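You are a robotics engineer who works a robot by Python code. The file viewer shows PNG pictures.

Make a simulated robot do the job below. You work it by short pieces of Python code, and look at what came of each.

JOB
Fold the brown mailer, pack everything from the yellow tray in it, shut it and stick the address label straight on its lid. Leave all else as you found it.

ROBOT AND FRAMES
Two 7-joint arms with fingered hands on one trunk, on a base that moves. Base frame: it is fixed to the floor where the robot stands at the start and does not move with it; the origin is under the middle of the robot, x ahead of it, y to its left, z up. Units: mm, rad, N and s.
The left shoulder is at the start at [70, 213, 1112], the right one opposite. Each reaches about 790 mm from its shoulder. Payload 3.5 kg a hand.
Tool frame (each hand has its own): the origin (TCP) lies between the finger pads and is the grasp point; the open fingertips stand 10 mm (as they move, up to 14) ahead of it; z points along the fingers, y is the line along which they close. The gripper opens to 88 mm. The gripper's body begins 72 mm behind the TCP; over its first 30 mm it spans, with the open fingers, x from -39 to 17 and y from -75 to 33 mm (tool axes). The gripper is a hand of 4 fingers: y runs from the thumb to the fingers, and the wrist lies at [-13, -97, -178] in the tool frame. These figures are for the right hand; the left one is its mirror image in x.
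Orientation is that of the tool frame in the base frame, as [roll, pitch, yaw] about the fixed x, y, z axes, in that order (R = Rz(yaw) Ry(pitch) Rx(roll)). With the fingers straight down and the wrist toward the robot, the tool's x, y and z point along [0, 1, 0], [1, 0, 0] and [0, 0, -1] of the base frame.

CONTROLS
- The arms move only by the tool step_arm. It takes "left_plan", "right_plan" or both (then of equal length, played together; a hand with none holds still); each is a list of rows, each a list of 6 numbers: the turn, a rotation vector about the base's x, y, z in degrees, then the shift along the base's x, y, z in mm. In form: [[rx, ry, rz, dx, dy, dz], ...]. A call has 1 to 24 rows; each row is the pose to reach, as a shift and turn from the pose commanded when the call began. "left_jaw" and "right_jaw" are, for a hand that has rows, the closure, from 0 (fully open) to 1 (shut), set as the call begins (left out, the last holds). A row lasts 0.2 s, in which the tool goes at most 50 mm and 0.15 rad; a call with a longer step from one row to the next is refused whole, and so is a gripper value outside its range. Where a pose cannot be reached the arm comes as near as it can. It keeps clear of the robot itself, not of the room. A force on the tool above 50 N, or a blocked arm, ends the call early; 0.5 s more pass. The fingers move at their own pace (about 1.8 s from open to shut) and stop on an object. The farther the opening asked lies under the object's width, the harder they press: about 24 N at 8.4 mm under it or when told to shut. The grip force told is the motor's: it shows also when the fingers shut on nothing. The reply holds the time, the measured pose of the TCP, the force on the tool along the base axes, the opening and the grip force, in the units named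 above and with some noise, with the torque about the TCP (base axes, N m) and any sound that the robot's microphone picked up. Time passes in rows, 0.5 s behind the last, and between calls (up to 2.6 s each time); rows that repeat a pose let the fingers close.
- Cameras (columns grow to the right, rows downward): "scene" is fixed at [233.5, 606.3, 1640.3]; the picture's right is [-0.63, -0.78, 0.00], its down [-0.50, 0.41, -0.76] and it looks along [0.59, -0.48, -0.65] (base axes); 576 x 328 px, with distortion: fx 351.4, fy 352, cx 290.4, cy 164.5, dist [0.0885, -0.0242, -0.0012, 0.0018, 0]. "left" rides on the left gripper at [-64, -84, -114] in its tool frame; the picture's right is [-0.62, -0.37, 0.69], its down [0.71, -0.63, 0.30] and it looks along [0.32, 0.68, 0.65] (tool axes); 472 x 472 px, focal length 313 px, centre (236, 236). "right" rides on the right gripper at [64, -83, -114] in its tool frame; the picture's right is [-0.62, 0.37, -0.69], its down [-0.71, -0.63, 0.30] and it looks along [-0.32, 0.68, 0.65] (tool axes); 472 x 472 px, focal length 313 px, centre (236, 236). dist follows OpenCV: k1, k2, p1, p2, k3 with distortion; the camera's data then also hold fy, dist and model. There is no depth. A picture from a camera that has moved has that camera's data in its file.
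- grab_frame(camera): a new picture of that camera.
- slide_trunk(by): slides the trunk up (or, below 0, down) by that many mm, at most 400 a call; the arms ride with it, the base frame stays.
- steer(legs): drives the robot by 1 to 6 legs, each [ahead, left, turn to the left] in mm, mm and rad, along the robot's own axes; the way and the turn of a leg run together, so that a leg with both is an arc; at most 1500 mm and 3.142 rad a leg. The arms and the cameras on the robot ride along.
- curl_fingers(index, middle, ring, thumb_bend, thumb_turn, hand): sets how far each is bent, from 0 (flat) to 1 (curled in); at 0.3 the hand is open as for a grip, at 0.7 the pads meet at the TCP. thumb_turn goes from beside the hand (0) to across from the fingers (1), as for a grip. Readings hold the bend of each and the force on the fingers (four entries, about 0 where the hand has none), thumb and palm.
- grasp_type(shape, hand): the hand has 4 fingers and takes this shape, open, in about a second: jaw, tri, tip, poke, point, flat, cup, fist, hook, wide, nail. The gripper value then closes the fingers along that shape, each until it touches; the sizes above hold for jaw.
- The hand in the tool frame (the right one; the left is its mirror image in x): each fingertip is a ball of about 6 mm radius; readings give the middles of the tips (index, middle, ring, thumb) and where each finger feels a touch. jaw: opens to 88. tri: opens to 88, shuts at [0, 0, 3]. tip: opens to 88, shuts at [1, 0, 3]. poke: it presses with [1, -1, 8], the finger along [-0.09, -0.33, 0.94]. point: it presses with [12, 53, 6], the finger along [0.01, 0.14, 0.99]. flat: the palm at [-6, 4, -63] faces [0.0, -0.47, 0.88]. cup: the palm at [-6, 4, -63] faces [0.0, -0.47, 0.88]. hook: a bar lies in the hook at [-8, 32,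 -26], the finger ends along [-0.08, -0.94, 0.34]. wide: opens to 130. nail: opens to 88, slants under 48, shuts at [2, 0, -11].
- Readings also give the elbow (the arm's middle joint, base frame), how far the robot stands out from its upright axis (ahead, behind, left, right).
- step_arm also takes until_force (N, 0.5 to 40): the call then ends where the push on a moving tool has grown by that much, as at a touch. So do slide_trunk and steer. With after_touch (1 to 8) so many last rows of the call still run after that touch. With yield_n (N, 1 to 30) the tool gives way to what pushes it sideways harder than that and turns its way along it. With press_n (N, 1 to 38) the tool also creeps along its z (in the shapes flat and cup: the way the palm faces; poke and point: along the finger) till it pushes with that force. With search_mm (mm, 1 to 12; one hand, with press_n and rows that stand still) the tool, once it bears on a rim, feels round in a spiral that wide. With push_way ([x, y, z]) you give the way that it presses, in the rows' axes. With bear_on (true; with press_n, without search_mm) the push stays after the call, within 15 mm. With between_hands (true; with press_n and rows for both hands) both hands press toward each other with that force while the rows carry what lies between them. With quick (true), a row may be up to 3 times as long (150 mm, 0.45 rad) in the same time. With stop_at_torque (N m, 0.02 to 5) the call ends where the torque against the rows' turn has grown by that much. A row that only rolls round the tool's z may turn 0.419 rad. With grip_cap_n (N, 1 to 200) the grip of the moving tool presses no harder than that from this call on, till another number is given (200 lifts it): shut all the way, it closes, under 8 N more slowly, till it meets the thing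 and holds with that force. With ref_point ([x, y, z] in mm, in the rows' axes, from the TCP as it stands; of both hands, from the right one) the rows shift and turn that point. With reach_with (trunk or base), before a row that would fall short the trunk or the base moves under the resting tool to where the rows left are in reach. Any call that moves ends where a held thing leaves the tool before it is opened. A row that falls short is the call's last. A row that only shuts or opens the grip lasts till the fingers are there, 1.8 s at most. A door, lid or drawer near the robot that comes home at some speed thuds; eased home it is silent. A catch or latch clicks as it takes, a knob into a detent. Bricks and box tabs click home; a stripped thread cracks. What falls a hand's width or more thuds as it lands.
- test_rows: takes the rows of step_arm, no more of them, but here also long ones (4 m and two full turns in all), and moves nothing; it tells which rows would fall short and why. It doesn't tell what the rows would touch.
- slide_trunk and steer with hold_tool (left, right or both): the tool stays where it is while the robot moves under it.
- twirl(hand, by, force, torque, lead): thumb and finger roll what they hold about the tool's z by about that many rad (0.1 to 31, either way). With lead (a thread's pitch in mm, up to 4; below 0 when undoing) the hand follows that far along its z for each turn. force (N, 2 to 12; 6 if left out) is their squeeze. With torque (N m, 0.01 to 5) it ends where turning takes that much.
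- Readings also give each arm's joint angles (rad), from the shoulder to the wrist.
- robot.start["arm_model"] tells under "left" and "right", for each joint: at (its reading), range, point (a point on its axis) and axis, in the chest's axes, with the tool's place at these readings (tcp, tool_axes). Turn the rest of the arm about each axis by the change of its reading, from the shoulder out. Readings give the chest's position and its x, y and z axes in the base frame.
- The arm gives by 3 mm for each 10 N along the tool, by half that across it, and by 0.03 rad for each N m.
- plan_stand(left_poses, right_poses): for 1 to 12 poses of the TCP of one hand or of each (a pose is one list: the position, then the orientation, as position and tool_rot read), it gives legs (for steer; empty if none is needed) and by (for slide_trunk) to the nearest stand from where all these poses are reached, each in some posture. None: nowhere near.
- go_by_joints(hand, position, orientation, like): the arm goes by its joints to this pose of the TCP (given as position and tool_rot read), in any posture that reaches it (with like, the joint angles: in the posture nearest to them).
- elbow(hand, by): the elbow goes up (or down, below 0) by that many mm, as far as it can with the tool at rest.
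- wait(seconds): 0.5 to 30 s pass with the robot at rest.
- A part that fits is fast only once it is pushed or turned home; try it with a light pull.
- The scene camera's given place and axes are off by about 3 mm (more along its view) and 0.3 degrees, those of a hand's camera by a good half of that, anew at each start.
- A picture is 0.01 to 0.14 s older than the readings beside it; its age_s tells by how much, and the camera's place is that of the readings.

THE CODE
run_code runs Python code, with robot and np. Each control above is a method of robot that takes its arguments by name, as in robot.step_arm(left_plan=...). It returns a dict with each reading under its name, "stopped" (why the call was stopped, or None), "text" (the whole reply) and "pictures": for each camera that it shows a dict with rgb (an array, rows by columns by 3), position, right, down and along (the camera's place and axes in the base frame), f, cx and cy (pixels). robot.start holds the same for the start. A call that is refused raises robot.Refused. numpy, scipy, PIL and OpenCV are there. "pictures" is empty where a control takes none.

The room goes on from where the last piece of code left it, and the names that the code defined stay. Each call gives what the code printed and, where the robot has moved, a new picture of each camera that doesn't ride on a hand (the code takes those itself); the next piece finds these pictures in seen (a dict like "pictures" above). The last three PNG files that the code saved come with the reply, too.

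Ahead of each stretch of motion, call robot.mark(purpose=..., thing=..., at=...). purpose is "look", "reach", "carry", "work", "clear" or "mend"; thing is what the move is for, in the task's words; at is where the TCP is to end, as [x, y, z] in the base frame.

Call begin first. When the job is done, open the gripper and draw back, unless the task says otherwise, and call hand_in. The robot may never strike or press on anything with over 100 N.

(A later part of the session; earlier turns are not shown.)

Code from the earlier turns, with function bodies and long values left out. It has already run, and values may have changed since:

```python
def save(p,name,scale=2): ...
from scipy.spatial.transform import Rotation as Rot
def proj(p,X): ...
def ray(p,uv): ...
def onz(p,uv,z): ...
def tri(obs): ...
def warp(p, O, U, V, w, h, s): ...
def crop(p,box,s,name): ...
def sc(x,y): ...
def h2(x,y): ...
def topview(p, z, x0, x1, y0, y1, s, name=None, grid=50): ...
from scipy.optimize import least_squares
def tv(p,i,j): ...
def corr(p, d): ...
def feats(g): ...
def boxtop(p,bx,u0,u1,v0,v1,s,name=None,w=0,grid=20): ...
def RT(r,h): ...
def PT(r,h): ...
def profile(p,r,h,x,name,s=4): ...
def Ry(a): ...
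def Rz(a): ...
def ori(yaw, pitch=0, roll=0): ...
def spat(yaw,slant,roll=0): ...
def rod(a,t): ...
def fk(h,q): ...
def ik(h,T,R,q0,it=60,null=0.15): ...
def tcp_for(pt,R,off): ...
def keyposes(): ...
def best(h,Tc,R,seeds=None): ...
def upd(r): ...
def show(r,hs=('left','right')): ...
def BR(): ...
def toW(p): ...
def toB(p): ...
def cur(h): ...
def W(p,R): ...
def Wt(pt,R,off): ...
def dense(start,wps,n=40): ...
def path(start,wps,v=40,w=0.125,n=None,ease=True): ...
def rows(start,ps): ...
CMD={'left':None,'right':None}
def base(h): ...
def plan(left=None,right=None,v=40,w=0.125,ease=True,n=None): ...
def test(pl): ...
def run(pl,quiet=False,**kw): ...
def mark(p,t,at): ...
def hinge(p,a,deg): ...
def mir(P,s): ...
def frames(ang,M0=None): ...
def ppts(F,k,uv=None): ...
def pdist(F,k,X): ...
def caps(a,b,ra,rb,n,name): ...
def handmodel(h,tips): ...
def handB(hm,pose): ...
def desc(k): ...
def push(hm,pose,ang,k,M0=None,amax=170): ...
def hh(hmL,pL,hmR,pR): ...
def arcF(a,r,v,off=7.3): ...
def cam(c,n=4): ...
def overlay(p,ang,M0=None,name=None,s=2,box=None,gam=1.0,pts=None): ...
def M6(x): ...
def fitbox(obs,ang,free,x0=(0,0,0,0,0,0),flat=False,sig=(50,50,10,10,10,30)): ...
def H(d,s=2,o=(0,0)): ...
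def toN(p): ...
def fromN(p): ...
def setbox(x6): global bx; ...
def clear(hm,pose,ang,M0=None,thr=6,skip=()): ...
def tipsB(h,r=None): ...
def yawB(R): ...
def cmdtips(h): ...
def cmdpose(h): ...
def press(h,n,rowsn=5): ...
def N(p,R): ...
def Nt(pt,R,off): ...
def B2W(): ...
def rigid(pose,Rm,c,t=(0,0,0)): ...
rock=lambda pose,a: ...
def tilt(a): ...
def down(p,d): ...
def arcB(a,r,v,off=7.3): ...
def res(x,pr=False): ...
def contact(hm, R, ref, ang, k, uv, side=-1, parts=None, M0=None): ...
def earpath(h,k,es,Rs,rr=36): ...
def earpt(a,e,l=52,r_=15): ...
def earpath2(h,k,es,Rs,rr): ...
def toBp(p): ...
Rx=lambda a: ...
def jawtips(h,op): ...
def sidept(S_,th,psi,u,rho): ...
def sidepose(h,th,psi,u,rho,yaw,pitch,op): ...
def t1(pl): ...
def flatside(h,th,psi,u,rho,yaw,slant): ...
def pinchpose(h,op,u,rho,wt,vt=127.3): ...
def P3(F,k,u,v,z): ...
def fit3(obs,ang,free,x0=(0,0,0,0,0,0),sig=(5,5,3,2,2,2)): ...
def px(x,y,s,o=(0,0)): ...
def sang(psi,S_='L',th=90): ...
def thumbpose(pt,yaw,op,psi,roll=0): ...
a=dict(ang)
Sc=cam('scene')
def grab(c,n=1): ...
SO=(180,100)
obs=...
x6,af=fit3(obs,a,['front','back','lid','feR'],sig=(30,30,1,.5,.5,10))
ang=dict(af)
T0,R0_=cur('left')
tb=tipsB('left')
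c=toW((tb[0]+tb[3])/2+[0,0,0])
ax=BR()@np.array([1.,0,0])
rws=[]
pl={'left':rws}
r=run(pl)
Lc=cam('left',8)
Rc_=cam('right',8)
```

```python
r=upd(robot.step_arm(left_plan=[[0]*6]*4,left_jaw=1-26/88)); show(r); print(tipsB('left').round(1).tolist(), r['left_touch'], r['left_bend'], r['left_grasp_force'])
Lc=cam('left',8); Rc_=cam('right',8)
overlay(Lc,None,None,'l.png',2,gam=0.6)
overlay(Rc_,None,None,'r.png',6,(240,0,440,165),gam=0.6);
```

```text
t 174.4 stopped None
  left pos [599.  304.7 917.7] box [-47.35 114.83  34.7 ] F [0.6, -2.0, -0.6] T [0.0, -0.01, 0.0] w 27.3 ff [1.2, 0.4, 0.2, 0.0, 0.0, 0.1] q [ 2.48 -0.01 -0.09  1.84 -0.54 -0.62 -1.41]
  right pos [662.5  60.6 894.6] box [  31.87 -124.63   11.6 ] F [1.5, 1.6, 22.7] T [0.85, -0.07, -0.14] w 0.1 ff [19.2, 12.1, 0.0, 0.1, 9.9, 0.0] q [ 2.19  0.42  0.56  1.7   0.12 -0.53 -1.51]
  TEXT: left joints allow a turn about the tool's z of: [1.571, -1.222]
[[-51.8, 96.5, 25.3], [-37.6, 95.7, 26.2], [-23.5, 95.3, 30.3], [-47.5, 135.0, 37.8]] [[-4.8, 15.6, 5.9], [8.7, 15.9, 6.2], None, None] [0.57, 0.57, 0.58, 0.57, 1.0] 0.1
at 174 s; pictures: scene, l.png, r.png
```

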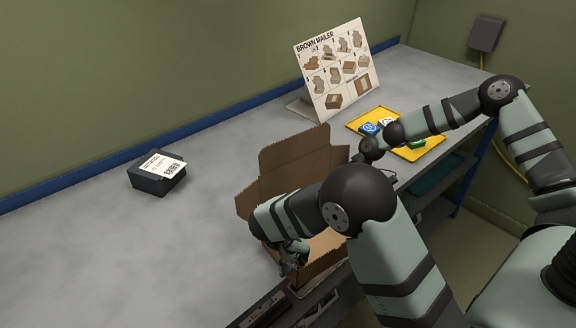

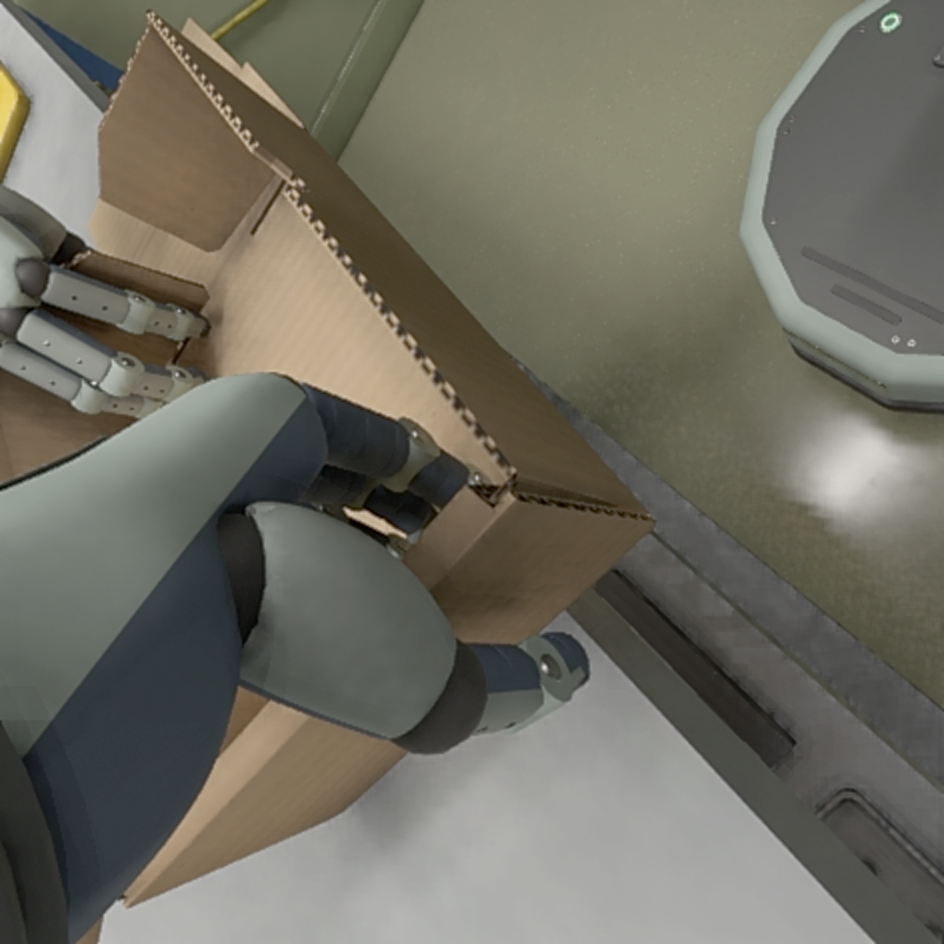

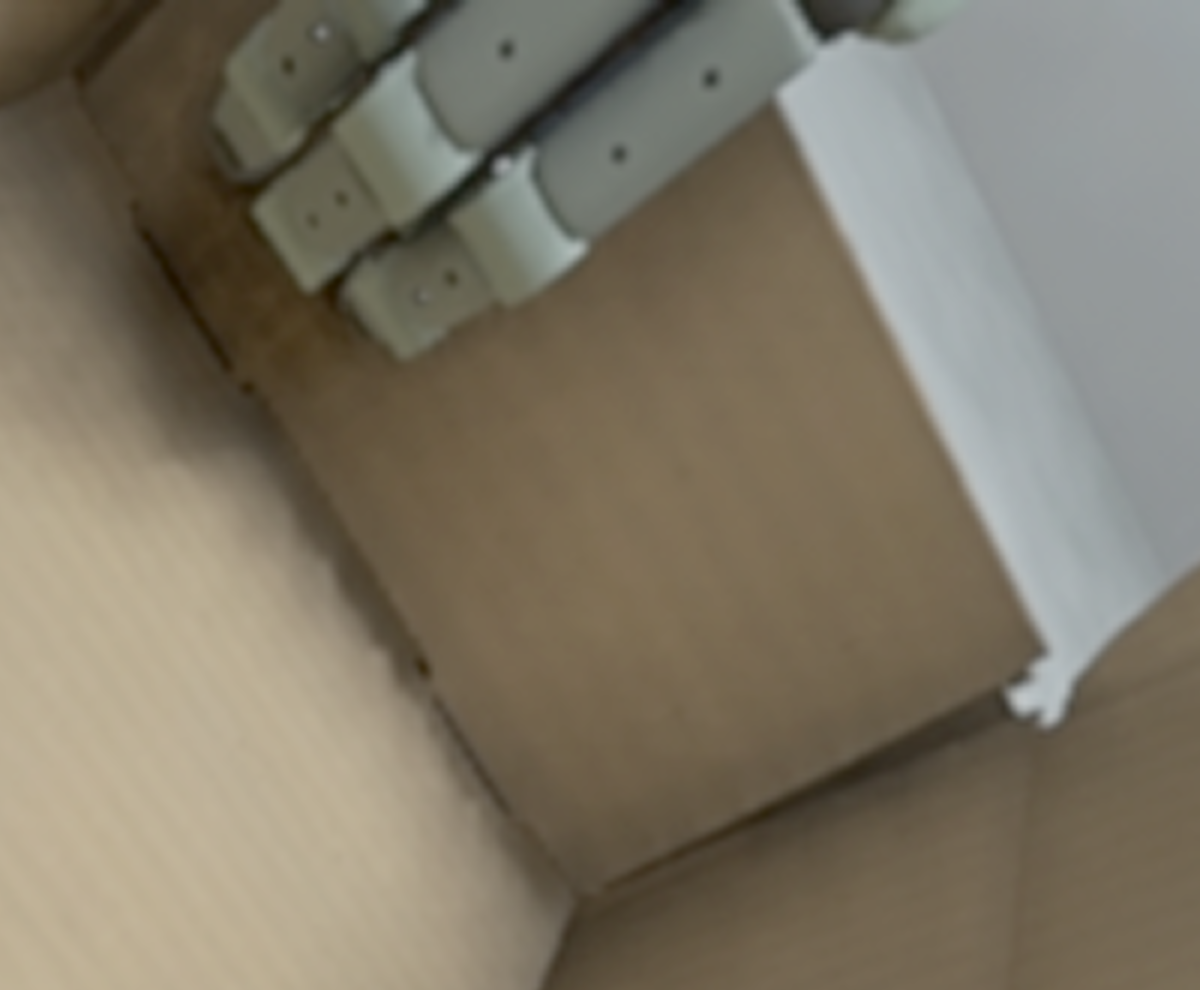

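```python
print(tipsB('right').round(1).tolist(), toB(cmdpose('right')[0]), toB(cur('right')[0]))
mark('mend','left inner wall of the brown mailer',cur('left')[0]+BR()@[0,-14,4])
d=BR()@np.array([0,-14,4.])
r=upd(robot.step_arm(left_plan=[[0,0,0,*(d*k)] for k in (0.35,0.75,1)])); CMD['left']=None; show(r); print(tipsB('left').round(1).tolist(), r['left_touch'])
Rc_=cam('right',8); overlay(Rc_,None,None,'r.png',2,gam=0.7);
```

```text
[[24.0, -105.8, 6.2], [41.0, -83.4, 5.9], [55.4, -82.3, 10.1], [25.7, -115.7, 13.8]] [  29.03 -129.03    0.43] [  31.87 -124.63   11.6 ]
t 175.6 stopped None
  left pos [598.4 291.7 919.2] box [-47.1  101.81  36.2 ] F [-1.4, 6.2, 0.0] T [-0.19, 0.02, -0.02] w 27.3 ff [0.7, 0.1, 0.4, 0.1, 6.4, 0.0] q [ 2.49 -0.03 -0.05  1.85 -0.53 -0.61 -1.38]
  right pos [662.4  60.7 894.7] box [  31.77 -124.54   11.7 ] F [1.2, -1.0, 22.6] T [0.86, -0.07, -0.13] w 0.1 ff [18.7, 13.3, 0.0, 0.0, 10.7, 0.0] q [ 2.19  0.42  0.56  1.7   0.12 -0.53 -1.51]
  TEXT: left joints allow a turn about the tool's z of: [1.745, -1.222]
[[-51.4, 86.5, 28.4], [-37.7, 84.8, 27.7], [-23.6, 85.7, 31.6], [-48.2, 123.0, 38.5]] [[-4.8, 14.1, 5.5], None, [23.2, 11.6, 3.0], [-1.5, -24.8, -30.9]]
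at 176 s; pictures: scene, r.png
```

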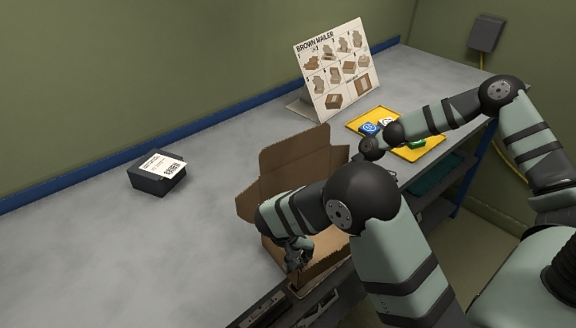

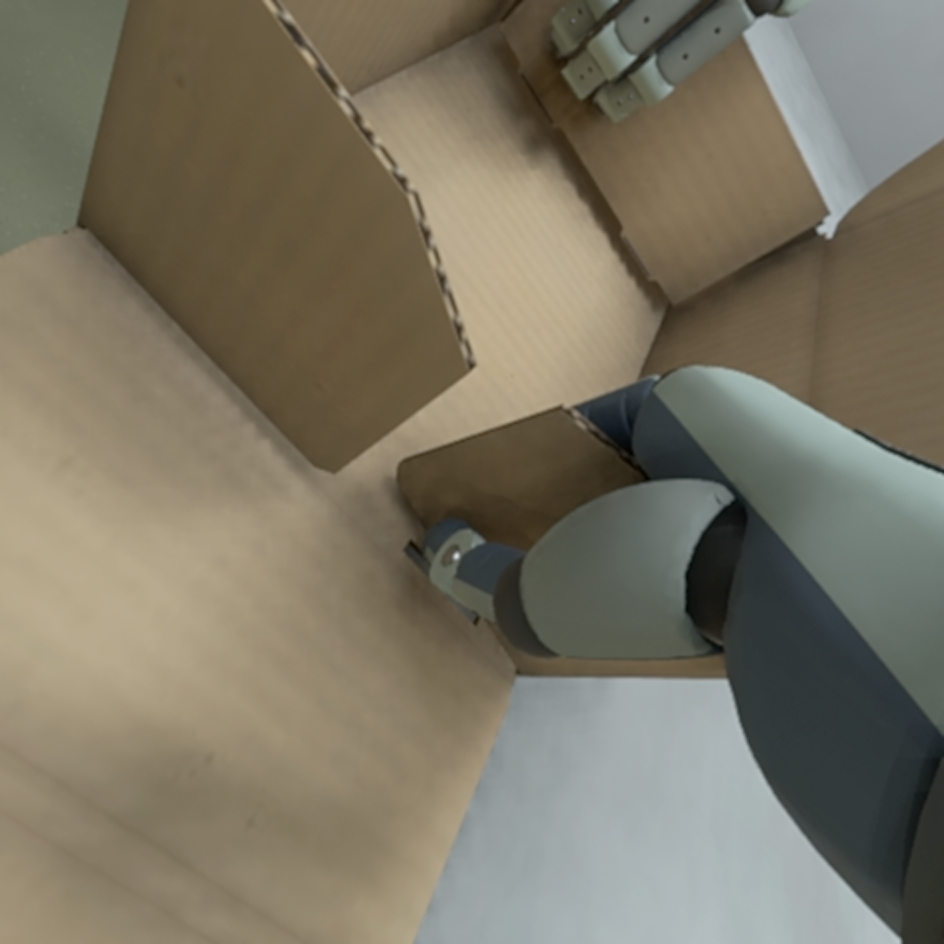

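```python
mark('mend','back wall of the brown mailer',cur('right')[0])
r=upd(robot.curl_fingers(index=0.53,thumb_bend=0.68,hand='right')); show(r,('right',)); print(tipsB('right').round(1).tolist(), r['right_bend'])
cp=cmdpose('right'); tgt=toW([33.5,-124.0,16.0]); dr=tgt-cp[0]; print('dr',dr)
dl=BR()@np.array([0,3.0,0])
r=upd(robot.step_arm(right_plan=[[0,0,0,*(dr*k)] for k in (0.5,1)],left_plan=[[0,0,0,*(dl*k)] for k in (1,1)])); show(r); print(tipsB('right').round(1).tolist(), r['right_bend'])
r=upd(robot.curl_fingers(index=0.8,thumb_bend=0.8,hand='right')); show(r,('right',)); print(tipsB('right').round(1).tolist(), r['right_bend'],r['right_touch'])
Rc_=cam('right',4); overlay(Rc_,ang,None,'r.png',2,gam=0.7);
```

```text
t 177.1 stopped None
  right pos [662.6  61.  894.7] box [  31.95 -124.23   11.7 ] F [3.1, 0.8, 23.6] T [0.59, 0.04, -0.07] w 15.6 ff [19.6, 4.0, 0.0, 0.1, 0.0, 0.1] q [ 2.2   0.42  0.56  1.69  0.13 -0.53 -1.5 ]
[[23.5, -105.3, 5.6], [41.8, -84.2, 5.2], [55.4, -81.9, 9.5], [31.3, -134.4, 8.0]] [0.56, 0.39, 0.38, 0.7, 1.0]
dr [ 5.4   5.34 15.3 ]
t 178.8 stopped None
  left pos [599.2 292.2 920.1] box [-46.34 102.37  37.1 ] F [-0.8, 0.0, 0.8] T [-0.01, 0.04, 0.01] w 19.4 ff [1.1, 0.1, 0.2, 0.1, 0.9, 0.0] q [ 2.5  -0.03 -0.06  1.85 -0.53 -0.62 -1.38]
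  right pos [665.2  61.1 900.5] box [  34.53 -123.96   17.5 ] F [-0.6, -0.1, -0.2] T [0.05, 0.0, 0.01] w 18.1 ff [0.0, 0.1, 0.0, 0.0, 0.1, 0.0] q [ 2.21  0.39  0.57  1.68  0.15 -0.56 -1.49]
  TEXT: left joints allow a turn about the tool's z of: [1.745, -1.222] | right joints allow a turn about the tool's z of: [2.618, -2.443]
[[26.7, -103.4, 9.9], [43.6, -83.7, 9.7], [58.0, -81.7, 13.9], [33.9, -134.2, 14.1]] [0.53, 0.38, 0.38, 0.72, 1.0]
t 179.9 stopped None
  right pos [665.6  60.7 900.1] box [  34.96 -124.33   17.1 ] F [0.7, -1.3, 0.2] T [0.07, 0.0, -0.04] w 0.0 ff [10.7, 0.0, 0.0, 0.0, 12.1, 0.0] q [ 2.21  0.39  0.57  1.68  0.15 -0.56 -1.49]
[[28.2, -107.5, 13.0], [44.1, -84.1, 9.4], [58.4, -82.1, 13.6], [32.3, -118.3, 18.0]] [0.59, 0.38, 0.38, 0.81, 1.0] [[5.9, 13.9, 4.9], None, None, [2.0, 10.0, -2.1]]
at 180 s; pictures: scene, r.png
```

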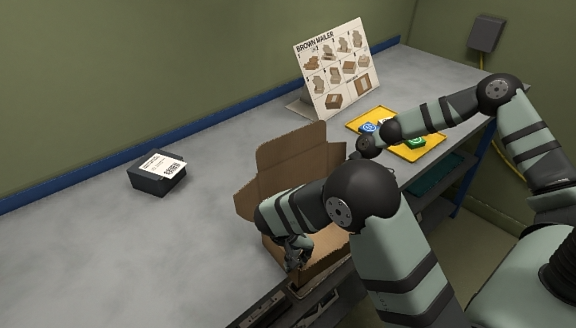

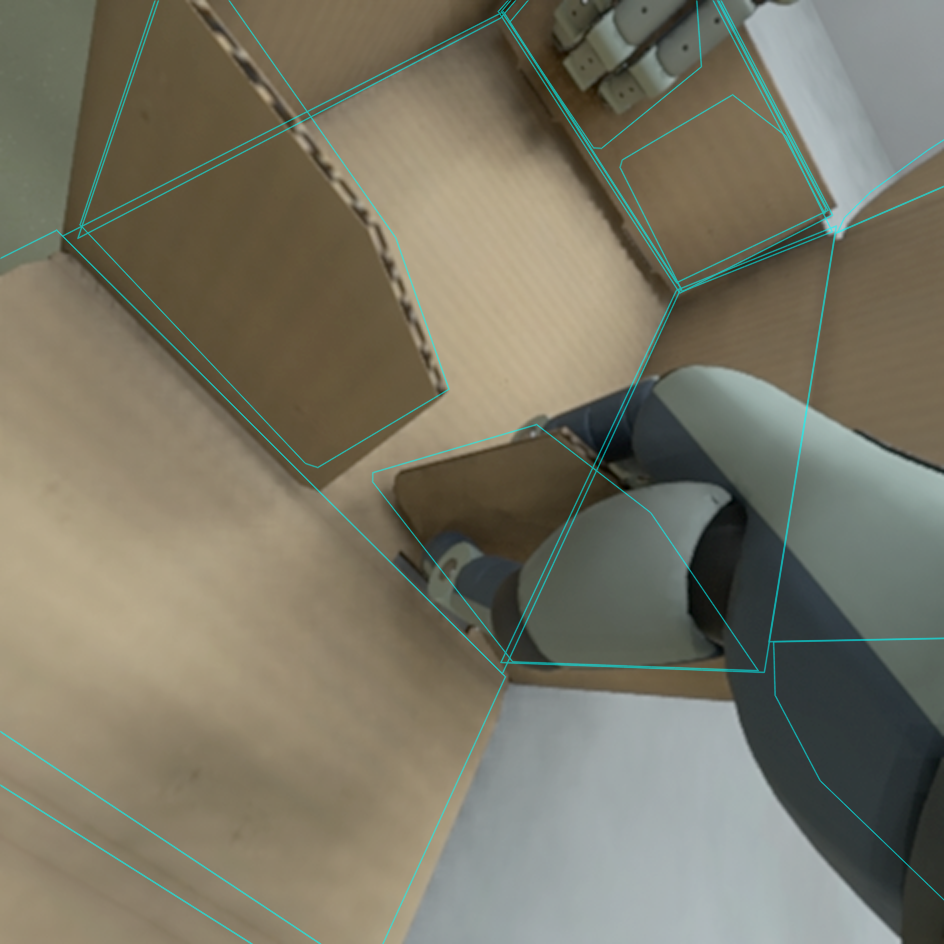

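```python
r=press('right',23,5); show(r,('left',)); print(tipsB('left').round(1).tolist(), r['left_touch'])
Rc_=cam('right',6); Sc=cam('scene'); Lc=cam('left',4)
overlay(Rc_,None,None,'r.png',2,gam=0.7); overlay(Lc,None,None,'l.png',2,gam=0.7); overlay(Sc,None,None,'s.png',5,(180,100,420,328));
```

```text
t 181.5 stopped None
  right pos [666.4  64.1 894.1] box [  35.54 -120.89   11.1 ] F [-3.1, -3.1, 23.1] T [0.7, -0.06, -0.1] w 0.0 ff [20.9, 10.7, 0.0, 0.1, 12.1, 0.0] q [ 2.18  0.4   0.56  1.67  0.12 -0.54 -1.5 ]
  TEXT: right joints allow a turn about the tool's z of: [2.618, -2.269]
[0.6, 0.4, 0.38, 0.77, 1.0] [[28.5, -105.2, 5.6], [44.3, -81.8, 5.2], [59.0, -78.6, 9.1], [32.8, -115.6, 12.9]]
t 181.5 stopped None
  left pos [598.2 291.3 921. ] box [-47.28 101.4   38.  ] F [1.3, 0.9, 0.5] T [-0.07, -0.01, -0.02] w 19.3 ff [1.1, 0.1, 0.0, 0.0, 1.9, 0.0] q [ 2.49 -0.03 -0.06  1.84 -0.53 -0.62 -1.38]
  TEXT: right joints allow a turn about the tool's z of: [2.618, -2.269]
[[-52.3, 87.7, 29.8], [-38.1, 86.5, 30.7], [-24.2, 88.3, 34.3], [-48.0, 119.8, 39.1]] [[-4.7, 11.0, 5.4], None, None, [-1.2, -20.6, -30.7]]
at 181 s; pictures: scene, r.png, l.png, s.png
```

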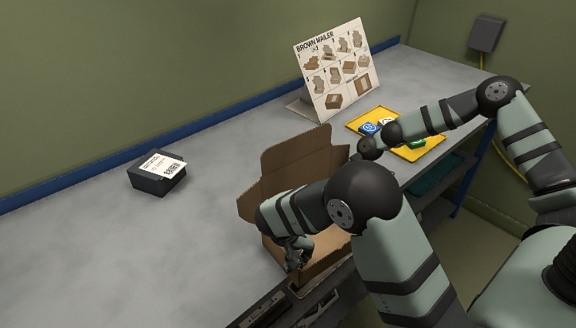

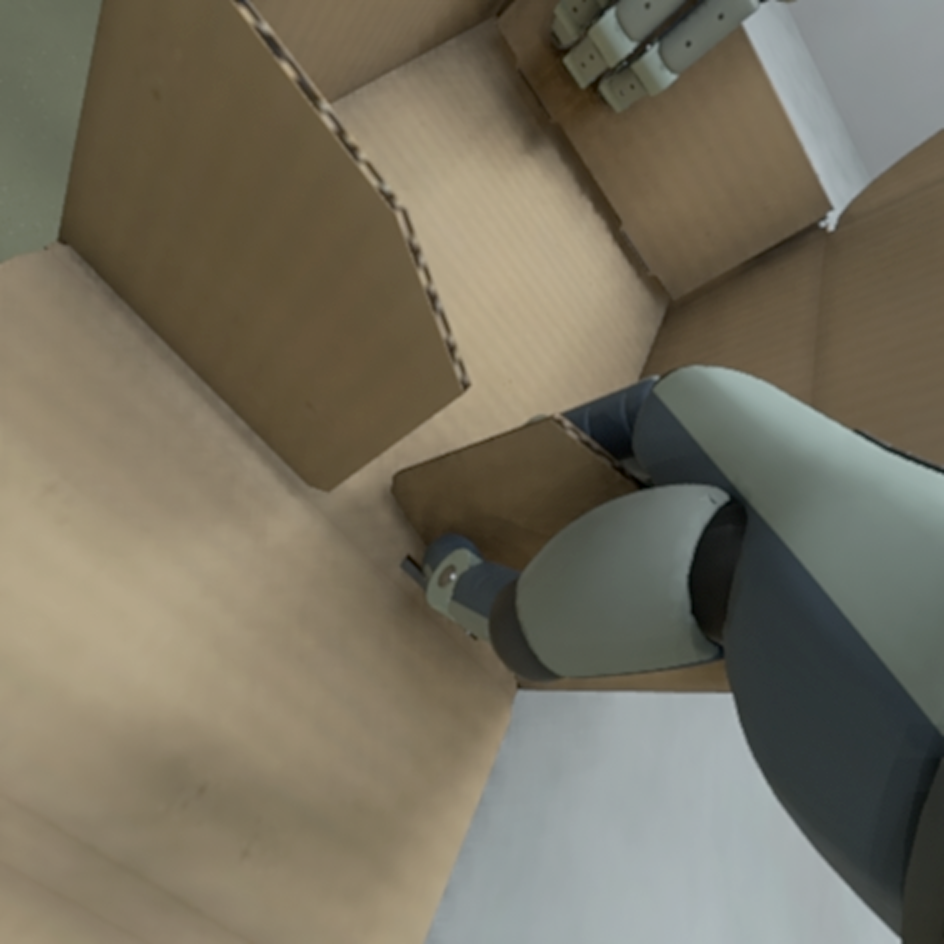

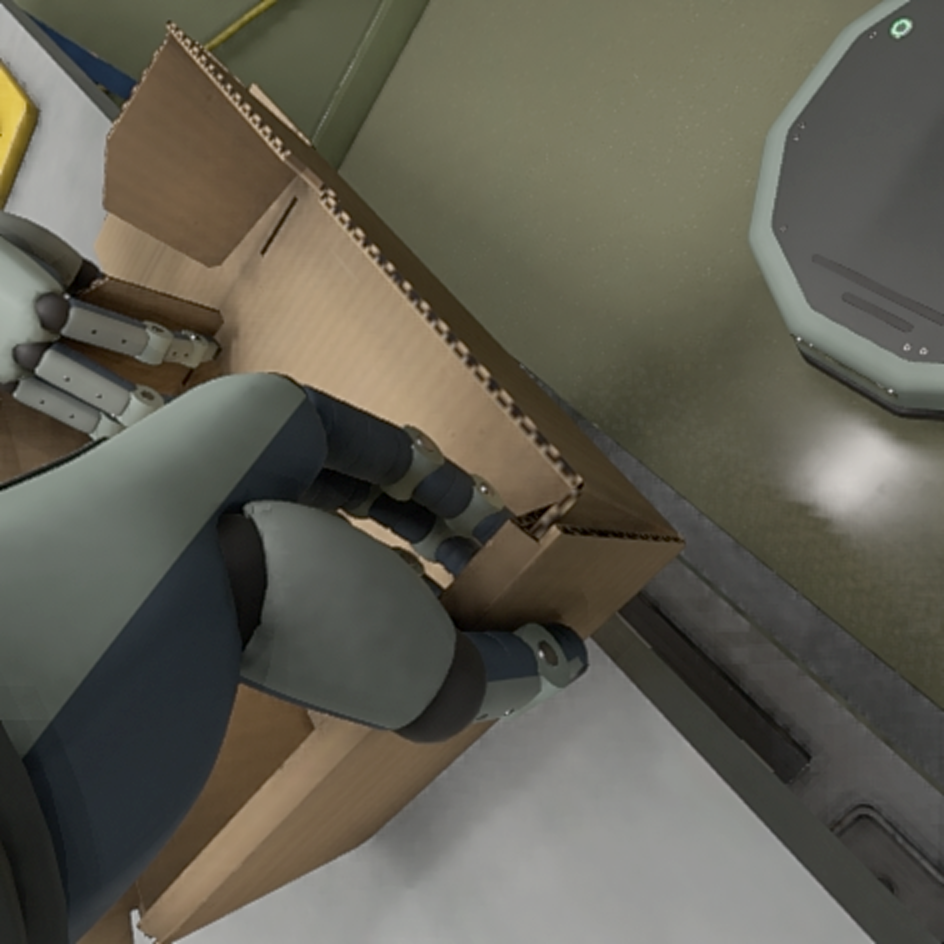

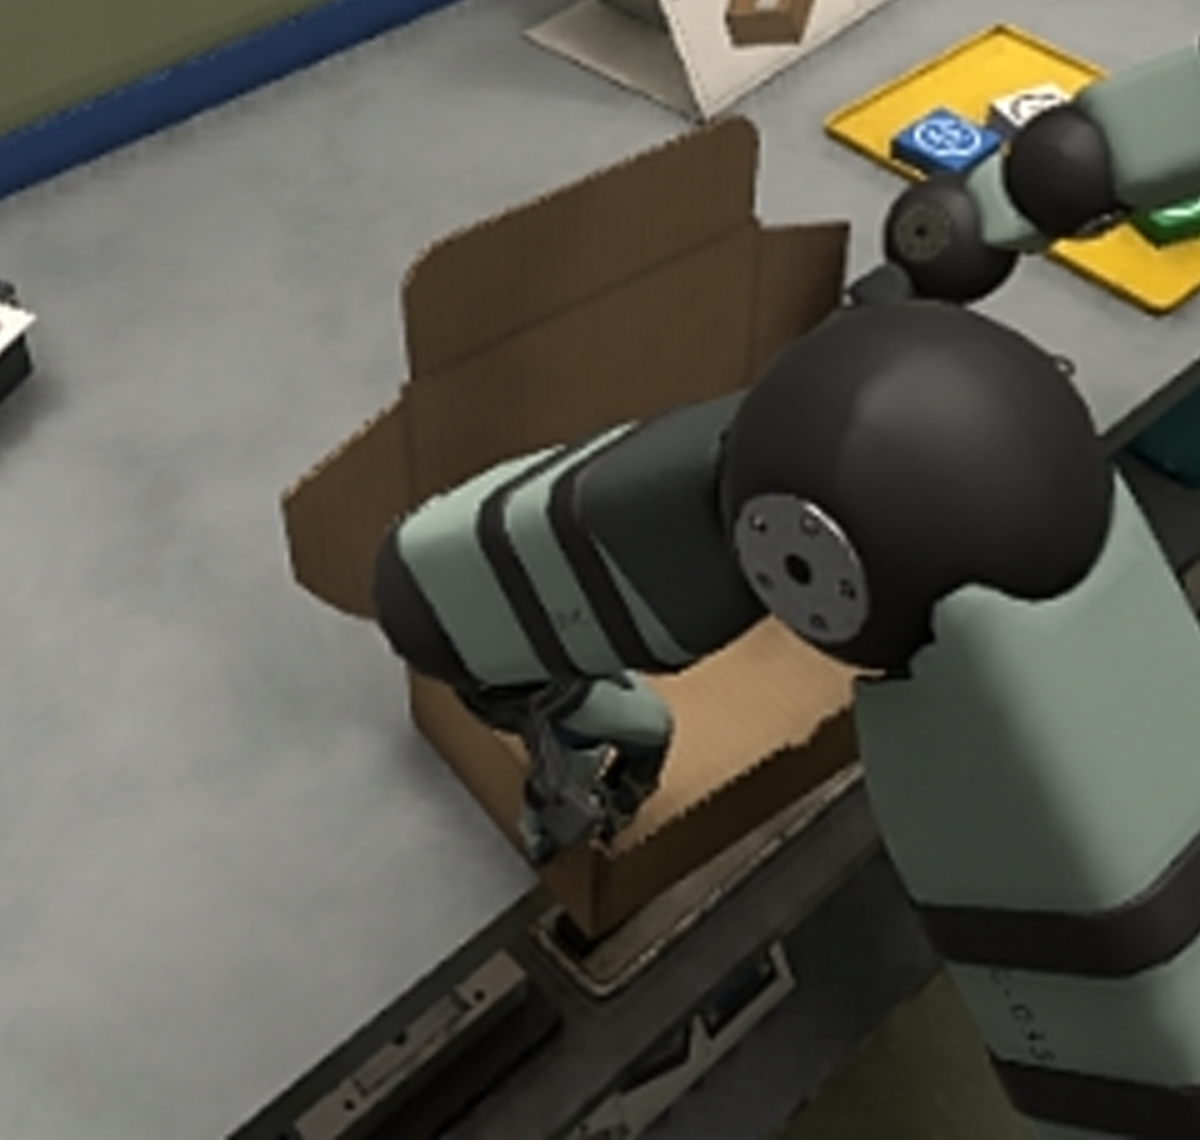

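```python
def fit4(obs,ang,free,x0=(0,0,0,0,0,0),sig=(20,20,1,.4,.4,8),pr=True,camsig=1.5):
    # obs: (pic,(panel,u,v,z),uv) or (pic,((panel,u,v,z),(panel,u,v,z)),uv) for a point on an edge; each camera may shift a little
    x0=np.array(x0,float); sig=np.array(sig,float); ids=list({id(o[0]):0 for o in obs}); nf=len(free)
    def rs(x,p_=False):
        a=dict(ang); a.update(zip(free,x[6:6+nf])); F=frames(a,M6(x)); r=[]
        for p,f,uv in obs:
            o=x[6+nf+3*ids.index(id(p)):][:3]
            if isinstance(f[0],str): e=proj(p,P3(F,*f)[None]+o)[0]-uv
            else:
                A,B=proj(p,np.array([P3(F,*f[0]),P3(F,*f[1])])+o); t=(B-A)/np.linalg.norm(B-A); e=np.array([t[0]*(uv-A)[1]-t[1]*(uv-A)[0]])
            r+=list(e)
            if p_ and np.abs(e).max()>1.3: print('  ',f,e.round(1))
        return np.r_[r,(x[:6]-x0)/sig,(x[6:6+nf]-[ang.get(k,0) for k in free])/60,x[6+nf:]/camsig]
    o=least_squares(rs,np.r_[x0,[ang.get(k,0) for k in free],np.zeros(3*len(ids))],loss='soft_l1'); rs(o.x,pr)
    a=dict(ang); a.update({k:round(float(v),1) for k,v in zip(free,o.x[6:6+nf])}); print('pose',o.x[:6],{k:a[k] for k in free},'cam offs',(o.x[6+nf:].reshape(-1,3)@BR()).round(1).tolist()); return o.x[:6],a
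obs=[(Rc_,('inL',71.1,272.2,-2.6),px(674,302,2)),(Rc_,('inL',74.1,199.6,-2.6),px(832,208,2)),(Rc_,('base',78,-117,0),px(518,687,2)),(Rc_,('base',-78,-116,0),px(58,242,2)),(Rc_,('back',152.15,107.2,0),px(832,231,2)),
 (Rc_,(('back',77,-115.1,-2.6),('back',152,-115.1,-2.6)),px(728,692,2)),(Rc_,(('back',77,-115.1,-2.6),('back',152,-115.1,-2.6)),px(540,690,2)),
 (Rc_,(('front',-77,-115.1,-2.6),('front',-152,-115.1,-2.6)),px(101,2,2)),(Rc_,(('front',-77,-115.1,-2.6),('front',-152,-115.1,-2.6)),px(62,228,2)),
 (Rc_,(('base',-75.3,-100,0),('base',-75.3,100,0)),px(332,102,2)),(Rc_,(('base',-75.3,-100,0),('base',-75.3,100,0)),px(490,19,2)),(Rc_,(('base',75.3,-100,0),('base',75.3,100,0)),px(644,370,2)),
 (Rc_,('feR',-134.4,-187.2,-2.6),px(468,388,2)),(Rc_,('beR',134.4,-187.2,-2.6),px(553,418,2)),(Rc_,('beR',82,-187.2,-2.6),px(394,474,2)),(Rc_,('feR',-82,-187.2,-2.6),px(328,491,2)),
 (Lc,('front',-152.15,-115.1,-1.3),px(171,24,2)),(Lc,('front',-152.15,115.1,-2.6),px(582,482,2)),(Lc,('outL',-78,118,-2.6),px(685,542,2)),(Lc,('outL',78,118,-2.6),px(360,846,2)),(Lc,('outL',-78.05,193.6,-2.6),px(561,532,2)),(Lc,('topL',-74.1,199.6,-2.6),px(511,518,2)),(Lc,('topL',-74.1,193.6,-2.6),px(536,541,2)),(Lc,('base',-40.4,-111.5,0),px(279,226,2)),(Lc,('feR',-82,-187.2,0),px(220,265,2)),(Lc,('feR',-134.4,-187.2,0),px(104,209,2)),
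 (Sc,('dustL',269.5,173.3,0),px(280,497,5,SO)),(Sc,('dustR',269.5,-173.3,0),px(850,223,5,SO)),(Sc,('outL',-78,118,-2.6),px(592,942,5,SO)),(Sc,('outL',78,118,-2.6),px(411,717,5,SO))]
a=dict(ang,topL=55,inL=103,beR=92)
x6,af=fit4(obs,a,['front','back','lid','feR','beR','outL','topL','inL'])
overlay(Rc_,af,M6(x6),'r.png',2,gam=0.7); overlay(Lc,af,M6(x6),'l.png',2,gam=0.7);
```

```text
('inL', 74.1, 199.6, -2.6) [0.5 2.7]
   ('base', 78, -117, 0) [0.9 3.8]
   (('base', -75.3, -100, 0), ('base', -75.3, 100, 0)) [-2.2]
   ('feR', -134.4, -187.2, -2.6) [-1.7 -0.4]
   ('front', -152.15, -115.1, -1.3) [-1.5 -0.9]
   ('front', -152.15, 115.1, -2.6) [-0.9 -1.6]
   ('outL', -78, 118, -2.6) [3.  1.3]
   ('outL', 78, 118, -2.6) [ 2.4 -0.3]
   ('feR', -82, -187.2, 0) [-2.6  3.4]
pose [ 2.08 -5.06 -0.47  0.4  -0.04  1.03] {'front': 83.3, 'back': 87.3, 'lid': -0.5, 'feR': 86.4, 'beR': 101.9, 'outL': 90.2, 'topL': 70.1, 'inL': 95.6} cam offs [[-0.4, 1.0, -0.6], [0.5, -1.6, -0.3], [-0.0, 0.3, -0.1]]
at 181 s; pictures: r.png, l.png
```

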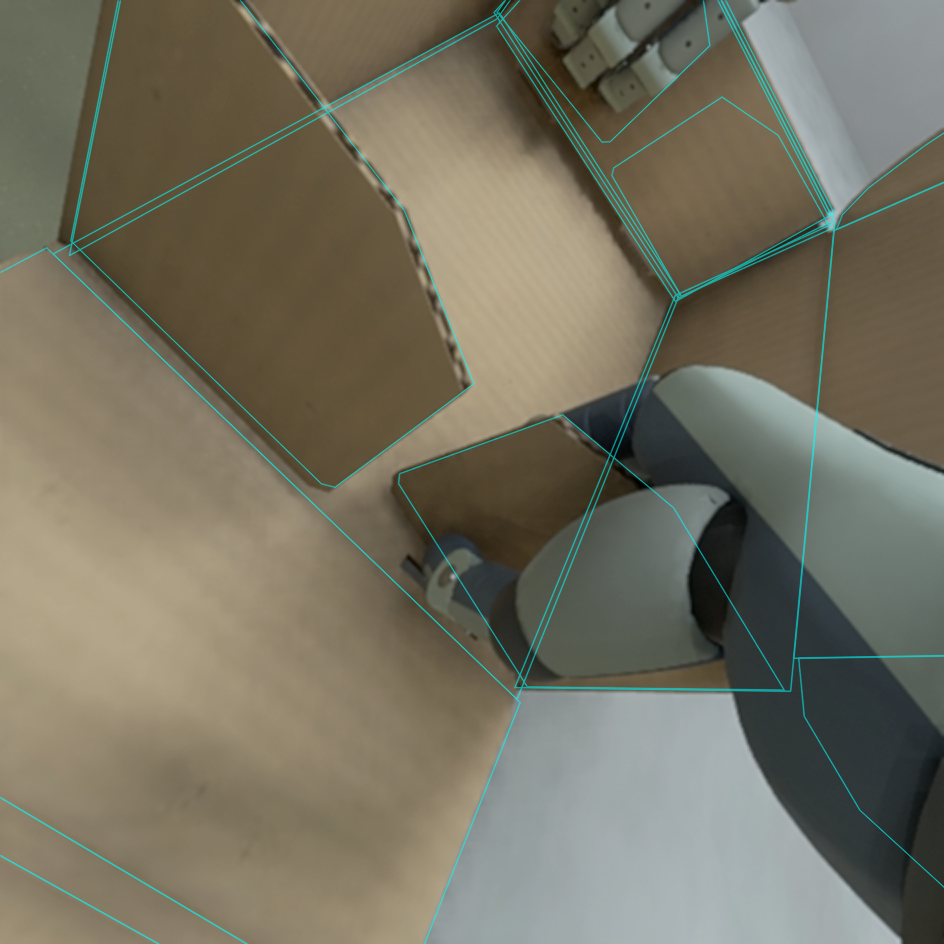

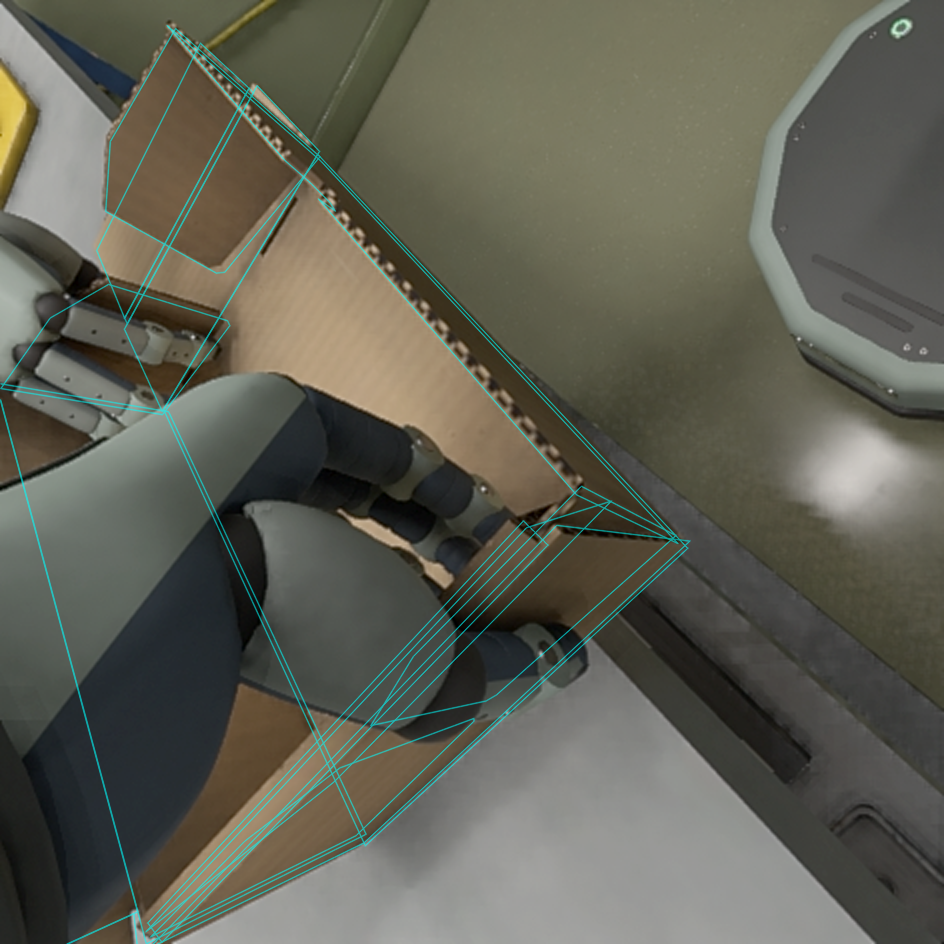

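```python
setbox(x6); ang=dict(af); tb=tipsB('left'); print(tb.round(1).tolist())
rg=tb[2].copy()
seq=[(28,-86,-12),(38,-80,-7),(48,-72,-3),(58,-64,0),(62,-56,2),(62,-48,2),(62,-40,1),(62,-32,0),(62,-26,0)]
B1=[]
for i,(o_,yw,pt_) in enumerate(seq):
    tj=jawtips('left',o_); p=Wt(rg+[0,-2*min(i,3)/3,2*min(i,3)/3],ori(yw,pt_),tj[2]); B1.append(p)
    print(o_,yw,toB(p[0]+tj@p[1].T)[[0,3]].round(0).tolist(),[c for c in clear(handmodel('left',tj),p,ang,thr=6) if 'ring' not in c])
cp=cmdpose('left'); print(toB(cp[0]),toB(cur('left')[0]))
CMD['left']=(cmdpose('left')[0],cur('left')[1])
print(t1({'left':B1}))
print([round(np.degrees(Rot.from_matrix(b[1]@a_[1].T).magnitude()),1) for a_,b in zip([cur('left')]+B1,B1)])
```

```text
blank in bench frame [-67.35  30.32   0.  ] -5.889322677385616
[[-52.7, 93.7, 29.8], [-38.5, 92.2, 30.7], [-24.6, 93.8, 34.3], [-47.9, 125.7, 39.1]]
28 -86 [[-53.0, 93.0, 32.0], [-50.0, 132.0, 41.0]] ['outL:thumb1 4@(-58,207)', 'topL:thumb1 4@(-58,188)', 'inL:middle -0@(-39,248)']
38 -80 [[-52.0, 89.0, 33.0], [-56.0, 138.0, 39.0]] []
48 -72 [[-51.0, 84.0, 33.0], [-65.0, 142.0, 37.0]] []
58 -64 [[-50.0, 80.0, 34.0], [-76.0, 145.0, 34.0]] []
62 -56 [[-48.0, 77.0, 34.0], [-85.0, 140.0, 32.0]] ['front:thumb1 5@(-158,131)', 'feL:thumb1 5@(-158,113)', 'outL:thumb1 5@(-88,199)']
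62 -48 [[-46.0, 73.0, 34.0], [-91.0, 131.0, 32.0]] ['front:thumb1 -1@(-159,122)', 'feL:thumb1 0@(-159,108)', 'outL:thumb1 4@(-93,199)']
62 -40 [[-43.0, 71.0, 34.0], [-96.0, 122.0, 33.0]] ['front:thumb1 -0@(-160,112)', 'feL:thumb1 2@(-160,105)']
62 -32 [[-40.0, 68.0, 34.0], [-100.0, 112.0, 34.0]] ['front:thumb1 2@(-161,101)']
62 -26 [[-37.0, 67.0, 34.0], [-101.0, 104.0, 34.0]] ['front:thumb1 2@(-162,94)']
[-48.05 106.82  36.57] [-47.44 107.34  38.  ]
(9, 'every row is in reach')
[np.float64(5.4), np.float64(7.8), np.float64(8.9), np.float64(8.5), np.float64(8.2), np.float64(8.0), np.float64(8.1), np.float64(8.1), np.float64(6.0)]
at 181 s; pictures: scene
```

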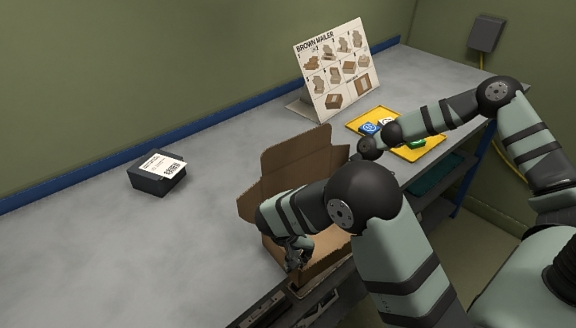

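```python
seq=[(28,-86,-12),(38,-81,-7),(48,-74,-3),(58,-67,0),(66,-60,3),(68,-52,4),(68,-44,4),(68,-36,3),(68,-29,1)]
B1=[]
for i,(o_,yw,pt_) in enumerate(seq):
    tj=jawtips('left',o_); k=min(i+1,5)/5; p=Wt(rg+[0,-1*k,8*k],ori(yw,pt_),tj[2]); B1.append(p)
    print(o_,yw,toB(p[0]+tj@p[1].T)[[0,3]].round(0).tolist(),[c for c in clear(handmodel('left',tj),p,ang,thr=8) if 'ring' not in c])
mark('mend','front wall of the brown mailer',B1[-1][0])
r=run({'left':B1},left_jaw=1-68/88,grip_cap_n=6); print(tipsB('left').round(1).tolist(), r['left_touch'])
Rc_=cam('right',4); Lc=cam('left',4)
overlay(Rc_,ang,None,'r.png',2,gam=0.7); overlay(Lc,ang,None,'l.png',2,gam=0.7);
```

```text
28 -86 [[-53.0, 93.0, 34.0], [-50.0, 131.0, 42.0]] ['feL:thumb 8@(-150,145)', 'outL:thumb 5@(-56,195)', 'topL:thumb1 5@(-58,189)', 'inL:middle 1@(-39,246)']
38 -81 [[-52.0, 90.0, 35.0], [-55.0, 139.0, 42.0]] []
48 -74 [[-52.0, 86.0, 37.0], [-63.0, 145.0, 40.0]] []
58 -67 [[-51.0, 83.0, 38.0], [-73.0, 148.0, 39.0]] []
66 -60 [[-49.0, 79.0, 40.0], [-83.0, 149.0, 36.0]] []
68 -52 [[-47.0, 76.0, 40.0], [-92.0, 141.0, 35.0]] ['front:thumb1 8@(-162,132)']
68 -44 [[-44.0, 73.0, 40.0], [-98.0, 132.0, 35.0]] ['front:thumb1 4@(-162,122)', 'feL:thumb1 6@(-162,103)']
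68 -36 [[-41.0, 70.0, 40.0], [-103.0, 121.0, 36.0]] ['front:thumb1 5@(-164,111)', 'feL:thumb1 8@(-155,98)']
68 -29 [[-39.0, 69.0, 40.0], [-106.0, 111.0, 39.0]] ['front:thumb1 7@(-157,103)']
t 183.8 stopped None
  left pos [576.1 276.9 929.7] box [-68.84  91.91  46.7 ] F [0.7, -2.5, 0.5] T [0.01, -0.04, -0.13] w 66.0 ff [0.0, 0.0, 2.0, 0.0, 0.0, 0.0] q [ 2.69  0.06 -0.01  2.33 -0.35  0.17 -0.63]
  right pos [667.8  62.  894.2] box [  32.87 -118.44   11.2 ] F [-3.2, -5.2, 23.9] T [0.76, -0.01, -0.02] w 0.0 ff [25.3, 11.8, 0.1, 0.0, 15.5, 0.0] q [ 2.18  0.41  0.56  1.67  0.12 -0.55 -1.5 ]
  TEXT: left joints allow a turn about the tool's z of: [2.793, -0.524]
  err left [ 1.95 -0.2   2.99] [ 0.06 -0.12 -0.03]
[[-36.8, 67.9, 44.7], [-29.9, 80.2, 44.7], [-19.6, 90.9, 47.8], [-104.4, 111.8, 44.4]] [None, None, [26.3, 42.1, 2.8], None]
at 184 s; pictures: scene, r.png, l.png
```

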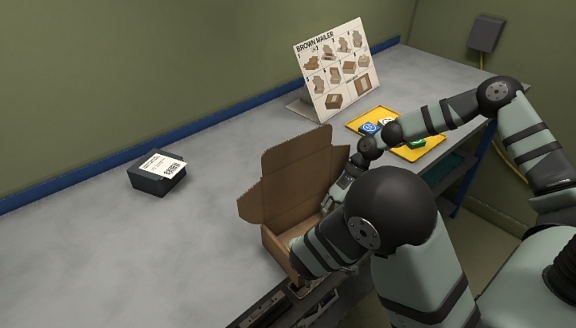

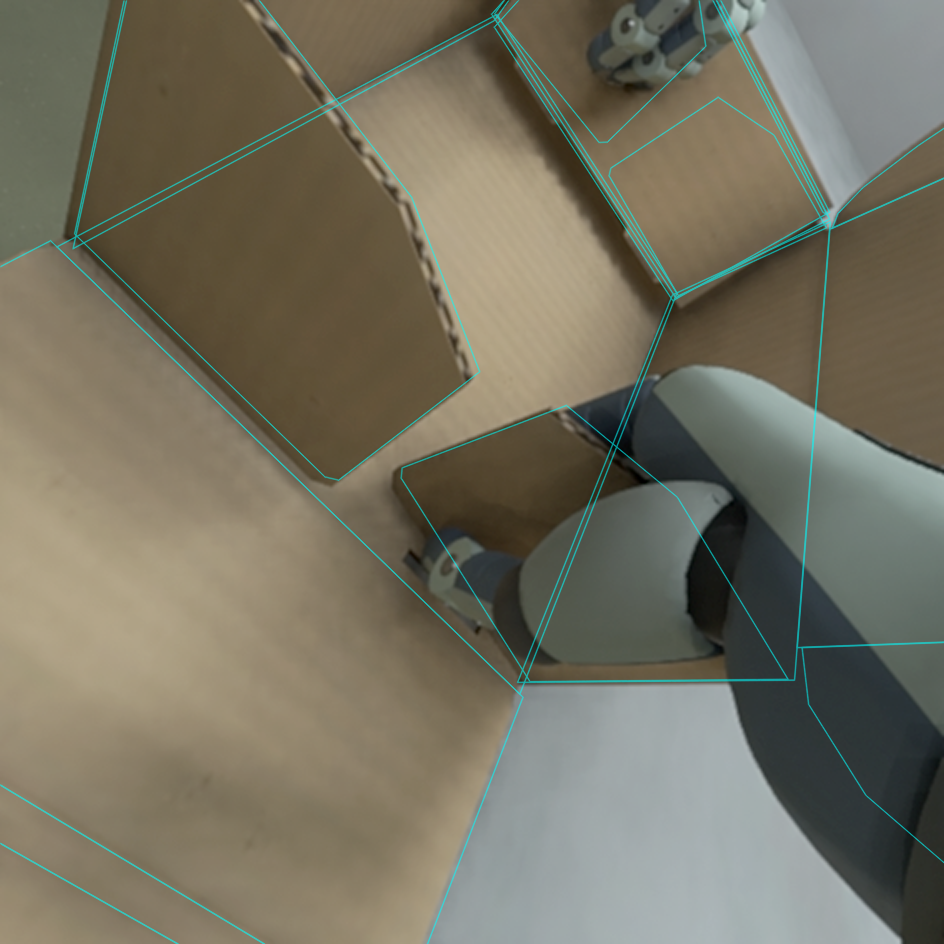

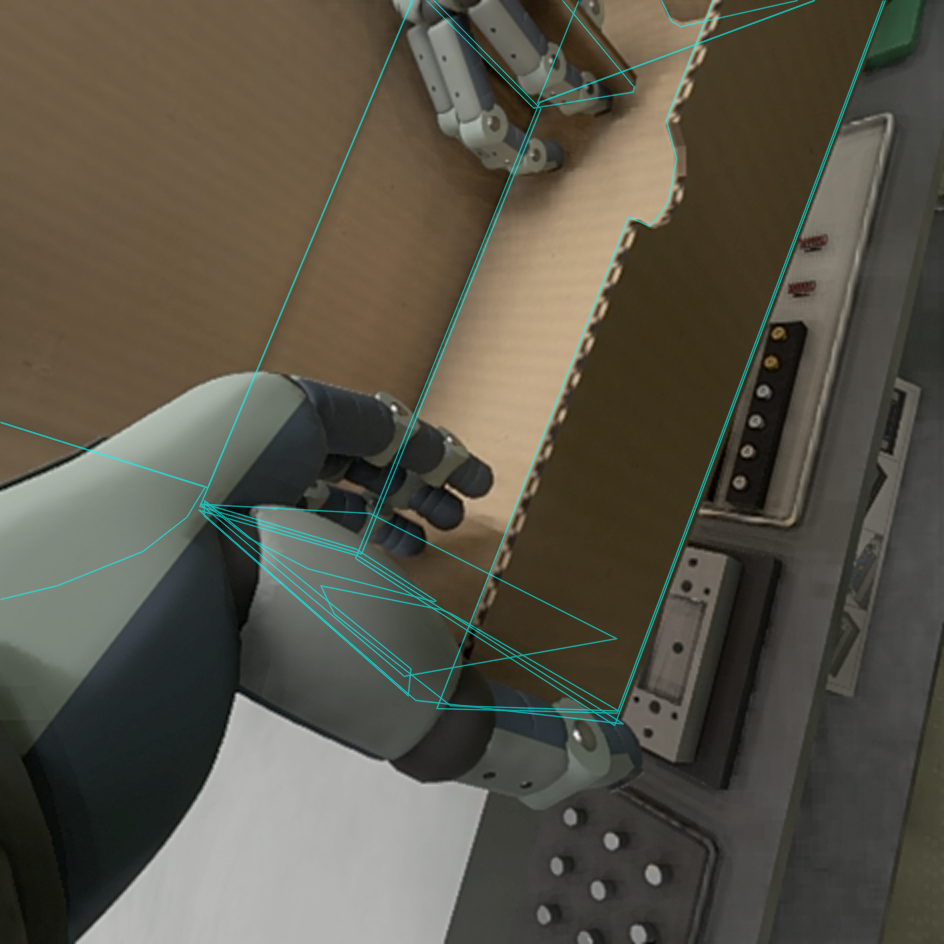

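```python
CMD['left']=(cmdpose('left')[0],B1[-1][1]); print(toB(CMD['left'][0]), toB(cur('left')[0]))
def ringpose(pt,yw,pt_,o_): return Wt(pt,ori(yw,pt_),jawtips('left',o_)[2])
B2=[ringpose([-21,91,45],-28.5,0,58),ringpose([-22,92,44],-28,-1,48),ringpose([-23,93,43],-27.5,-2,44),ringpose([-23,94,41],-27.5,-3,44)]
for p,o_ in zip(B2,(58,48,44,44)): print(toB(p[0]+jawtips('left',o_)@p[1].T).round(0).tolist())
B3=[ringpose([-23.5,97,36],-27,-6,44),ringpose([-24,101,31],-26,-9,44),ringpose([-24,105,26],-25,-12,44),ringpose([-24,109,21],-24,-15,44),ringpose([-24,112,18],-24,-16,44)]
for p in B3: print(toB(p[0]+jawtips('left',44)@p[1].T).round(0).tolist())
print(t1({'left':B2+B3}))
r=run({'left':B2},left_jaw=1-45/88,grip_cap_n=20); print(tipsB('left').round(1).tolist(), r['left_touch'])
Rc_=cam('right',4); Lc=cam('left',4); a=dict(ang,front=89)
overlay(Rc_,a,None,'r.png',2,gam=0.7); overlay(Lc,a,None,'l.png',2,gam=0.7);
```

```text
[-62.38 106.56  44.91] [-68.84  91.91  46.7 ]
[[-35.0, 67.0, 42.0], [-28.0, 79.0, 42.0], [-21.0, 91.0, 45.0], [-93.0, 104.0, 43.0]]
[[-36.0, 68.0, 42.0], [-29.0, 80.0, 41.0], [-22.0, 92.0, 44.0], [-86.0, 100.0, 43.0]]
[[-36.0, 68.0, 41.0], [-30.0, 81.0, 40.0], [-23.0, 93.0, 43.0], [-83.0, 98.0, 43.0]]
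[[-36.0, 69.0, 39.0], [-30.0, 82.0, 38.0], [-23.0, 94.0, 41.0], [-83.0, 99.0, 42.0]]
[[-37.0, 72.0, 34.0], [-30.0, 85.0, 33.0], [-24.0, 97.0, 36.0], [-84.0, 102.0, 40.0]]
[[-37.0, 76.0, 29.0], [-31.0, 89.0, 28.0], [-24.0, 101.0, 31.0], [-84.0, 105.0, 38.0]]
[[-37.0, 80.0, 24.0], [-30.0, 93.0, 23.0], [-24.0, 105.0, 26.0], [-84.0, 107.0, 36.0]]
[[-36.0, 84.0, 19.0], [-30.0, 97.0, 18.0], [-24.0, 109.0, 21.0], [-83.0, 110.0, 34.0]]
[[-36.0, 87.0, 16.0], [-30.0, 100.0, 15.0], [-24.0, 112.0, 18.0], [-83.0, 113.0, 32.0]]
(9, 'every row is in reach')
t 185.7 stopped None
  left pos [580.  257.  930.5] box [-64.01  72.22  47.5 ] F [0.9, -1.7, 0.1] T [-0.02, -0.02, -0.06] w 43.4 ff [0.0, 0.0, 1.3, 0.1, 0.1, 0.1] q [ 2.7  -0.04  0.07  2.28 -0.29  0.11 -0.46]
  right pos [667.8  62.  894.2] box [  32.87 -118.44   11.2 ] F [-2.9, -4.9, 24.1] T [0.72, -0.03, -0.03] w 0.0 ff [25.3, 10.9, 0.0, 0.1, 15.1, 0.0] q [ 2.18  0.41  0.56  1.67  0.12 -0.55 -1.5 ]
  TEXT: left joints allow a turn about the tool's z of: [2.967, -0.524]
  err left [ -5.73 -14.22   1.84] [-0.33  0.01  0.07]
[[-41.6, 55.6, 42.6], [-35.6, 68.6, 42.1], [-27.3, 79.3, 46.0], [-91.0, 85.8, 47.1]] [None, None, [26.0, 30.1, 6.6], None]
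at 186 s; pictures: scene, r.png, l.png
```

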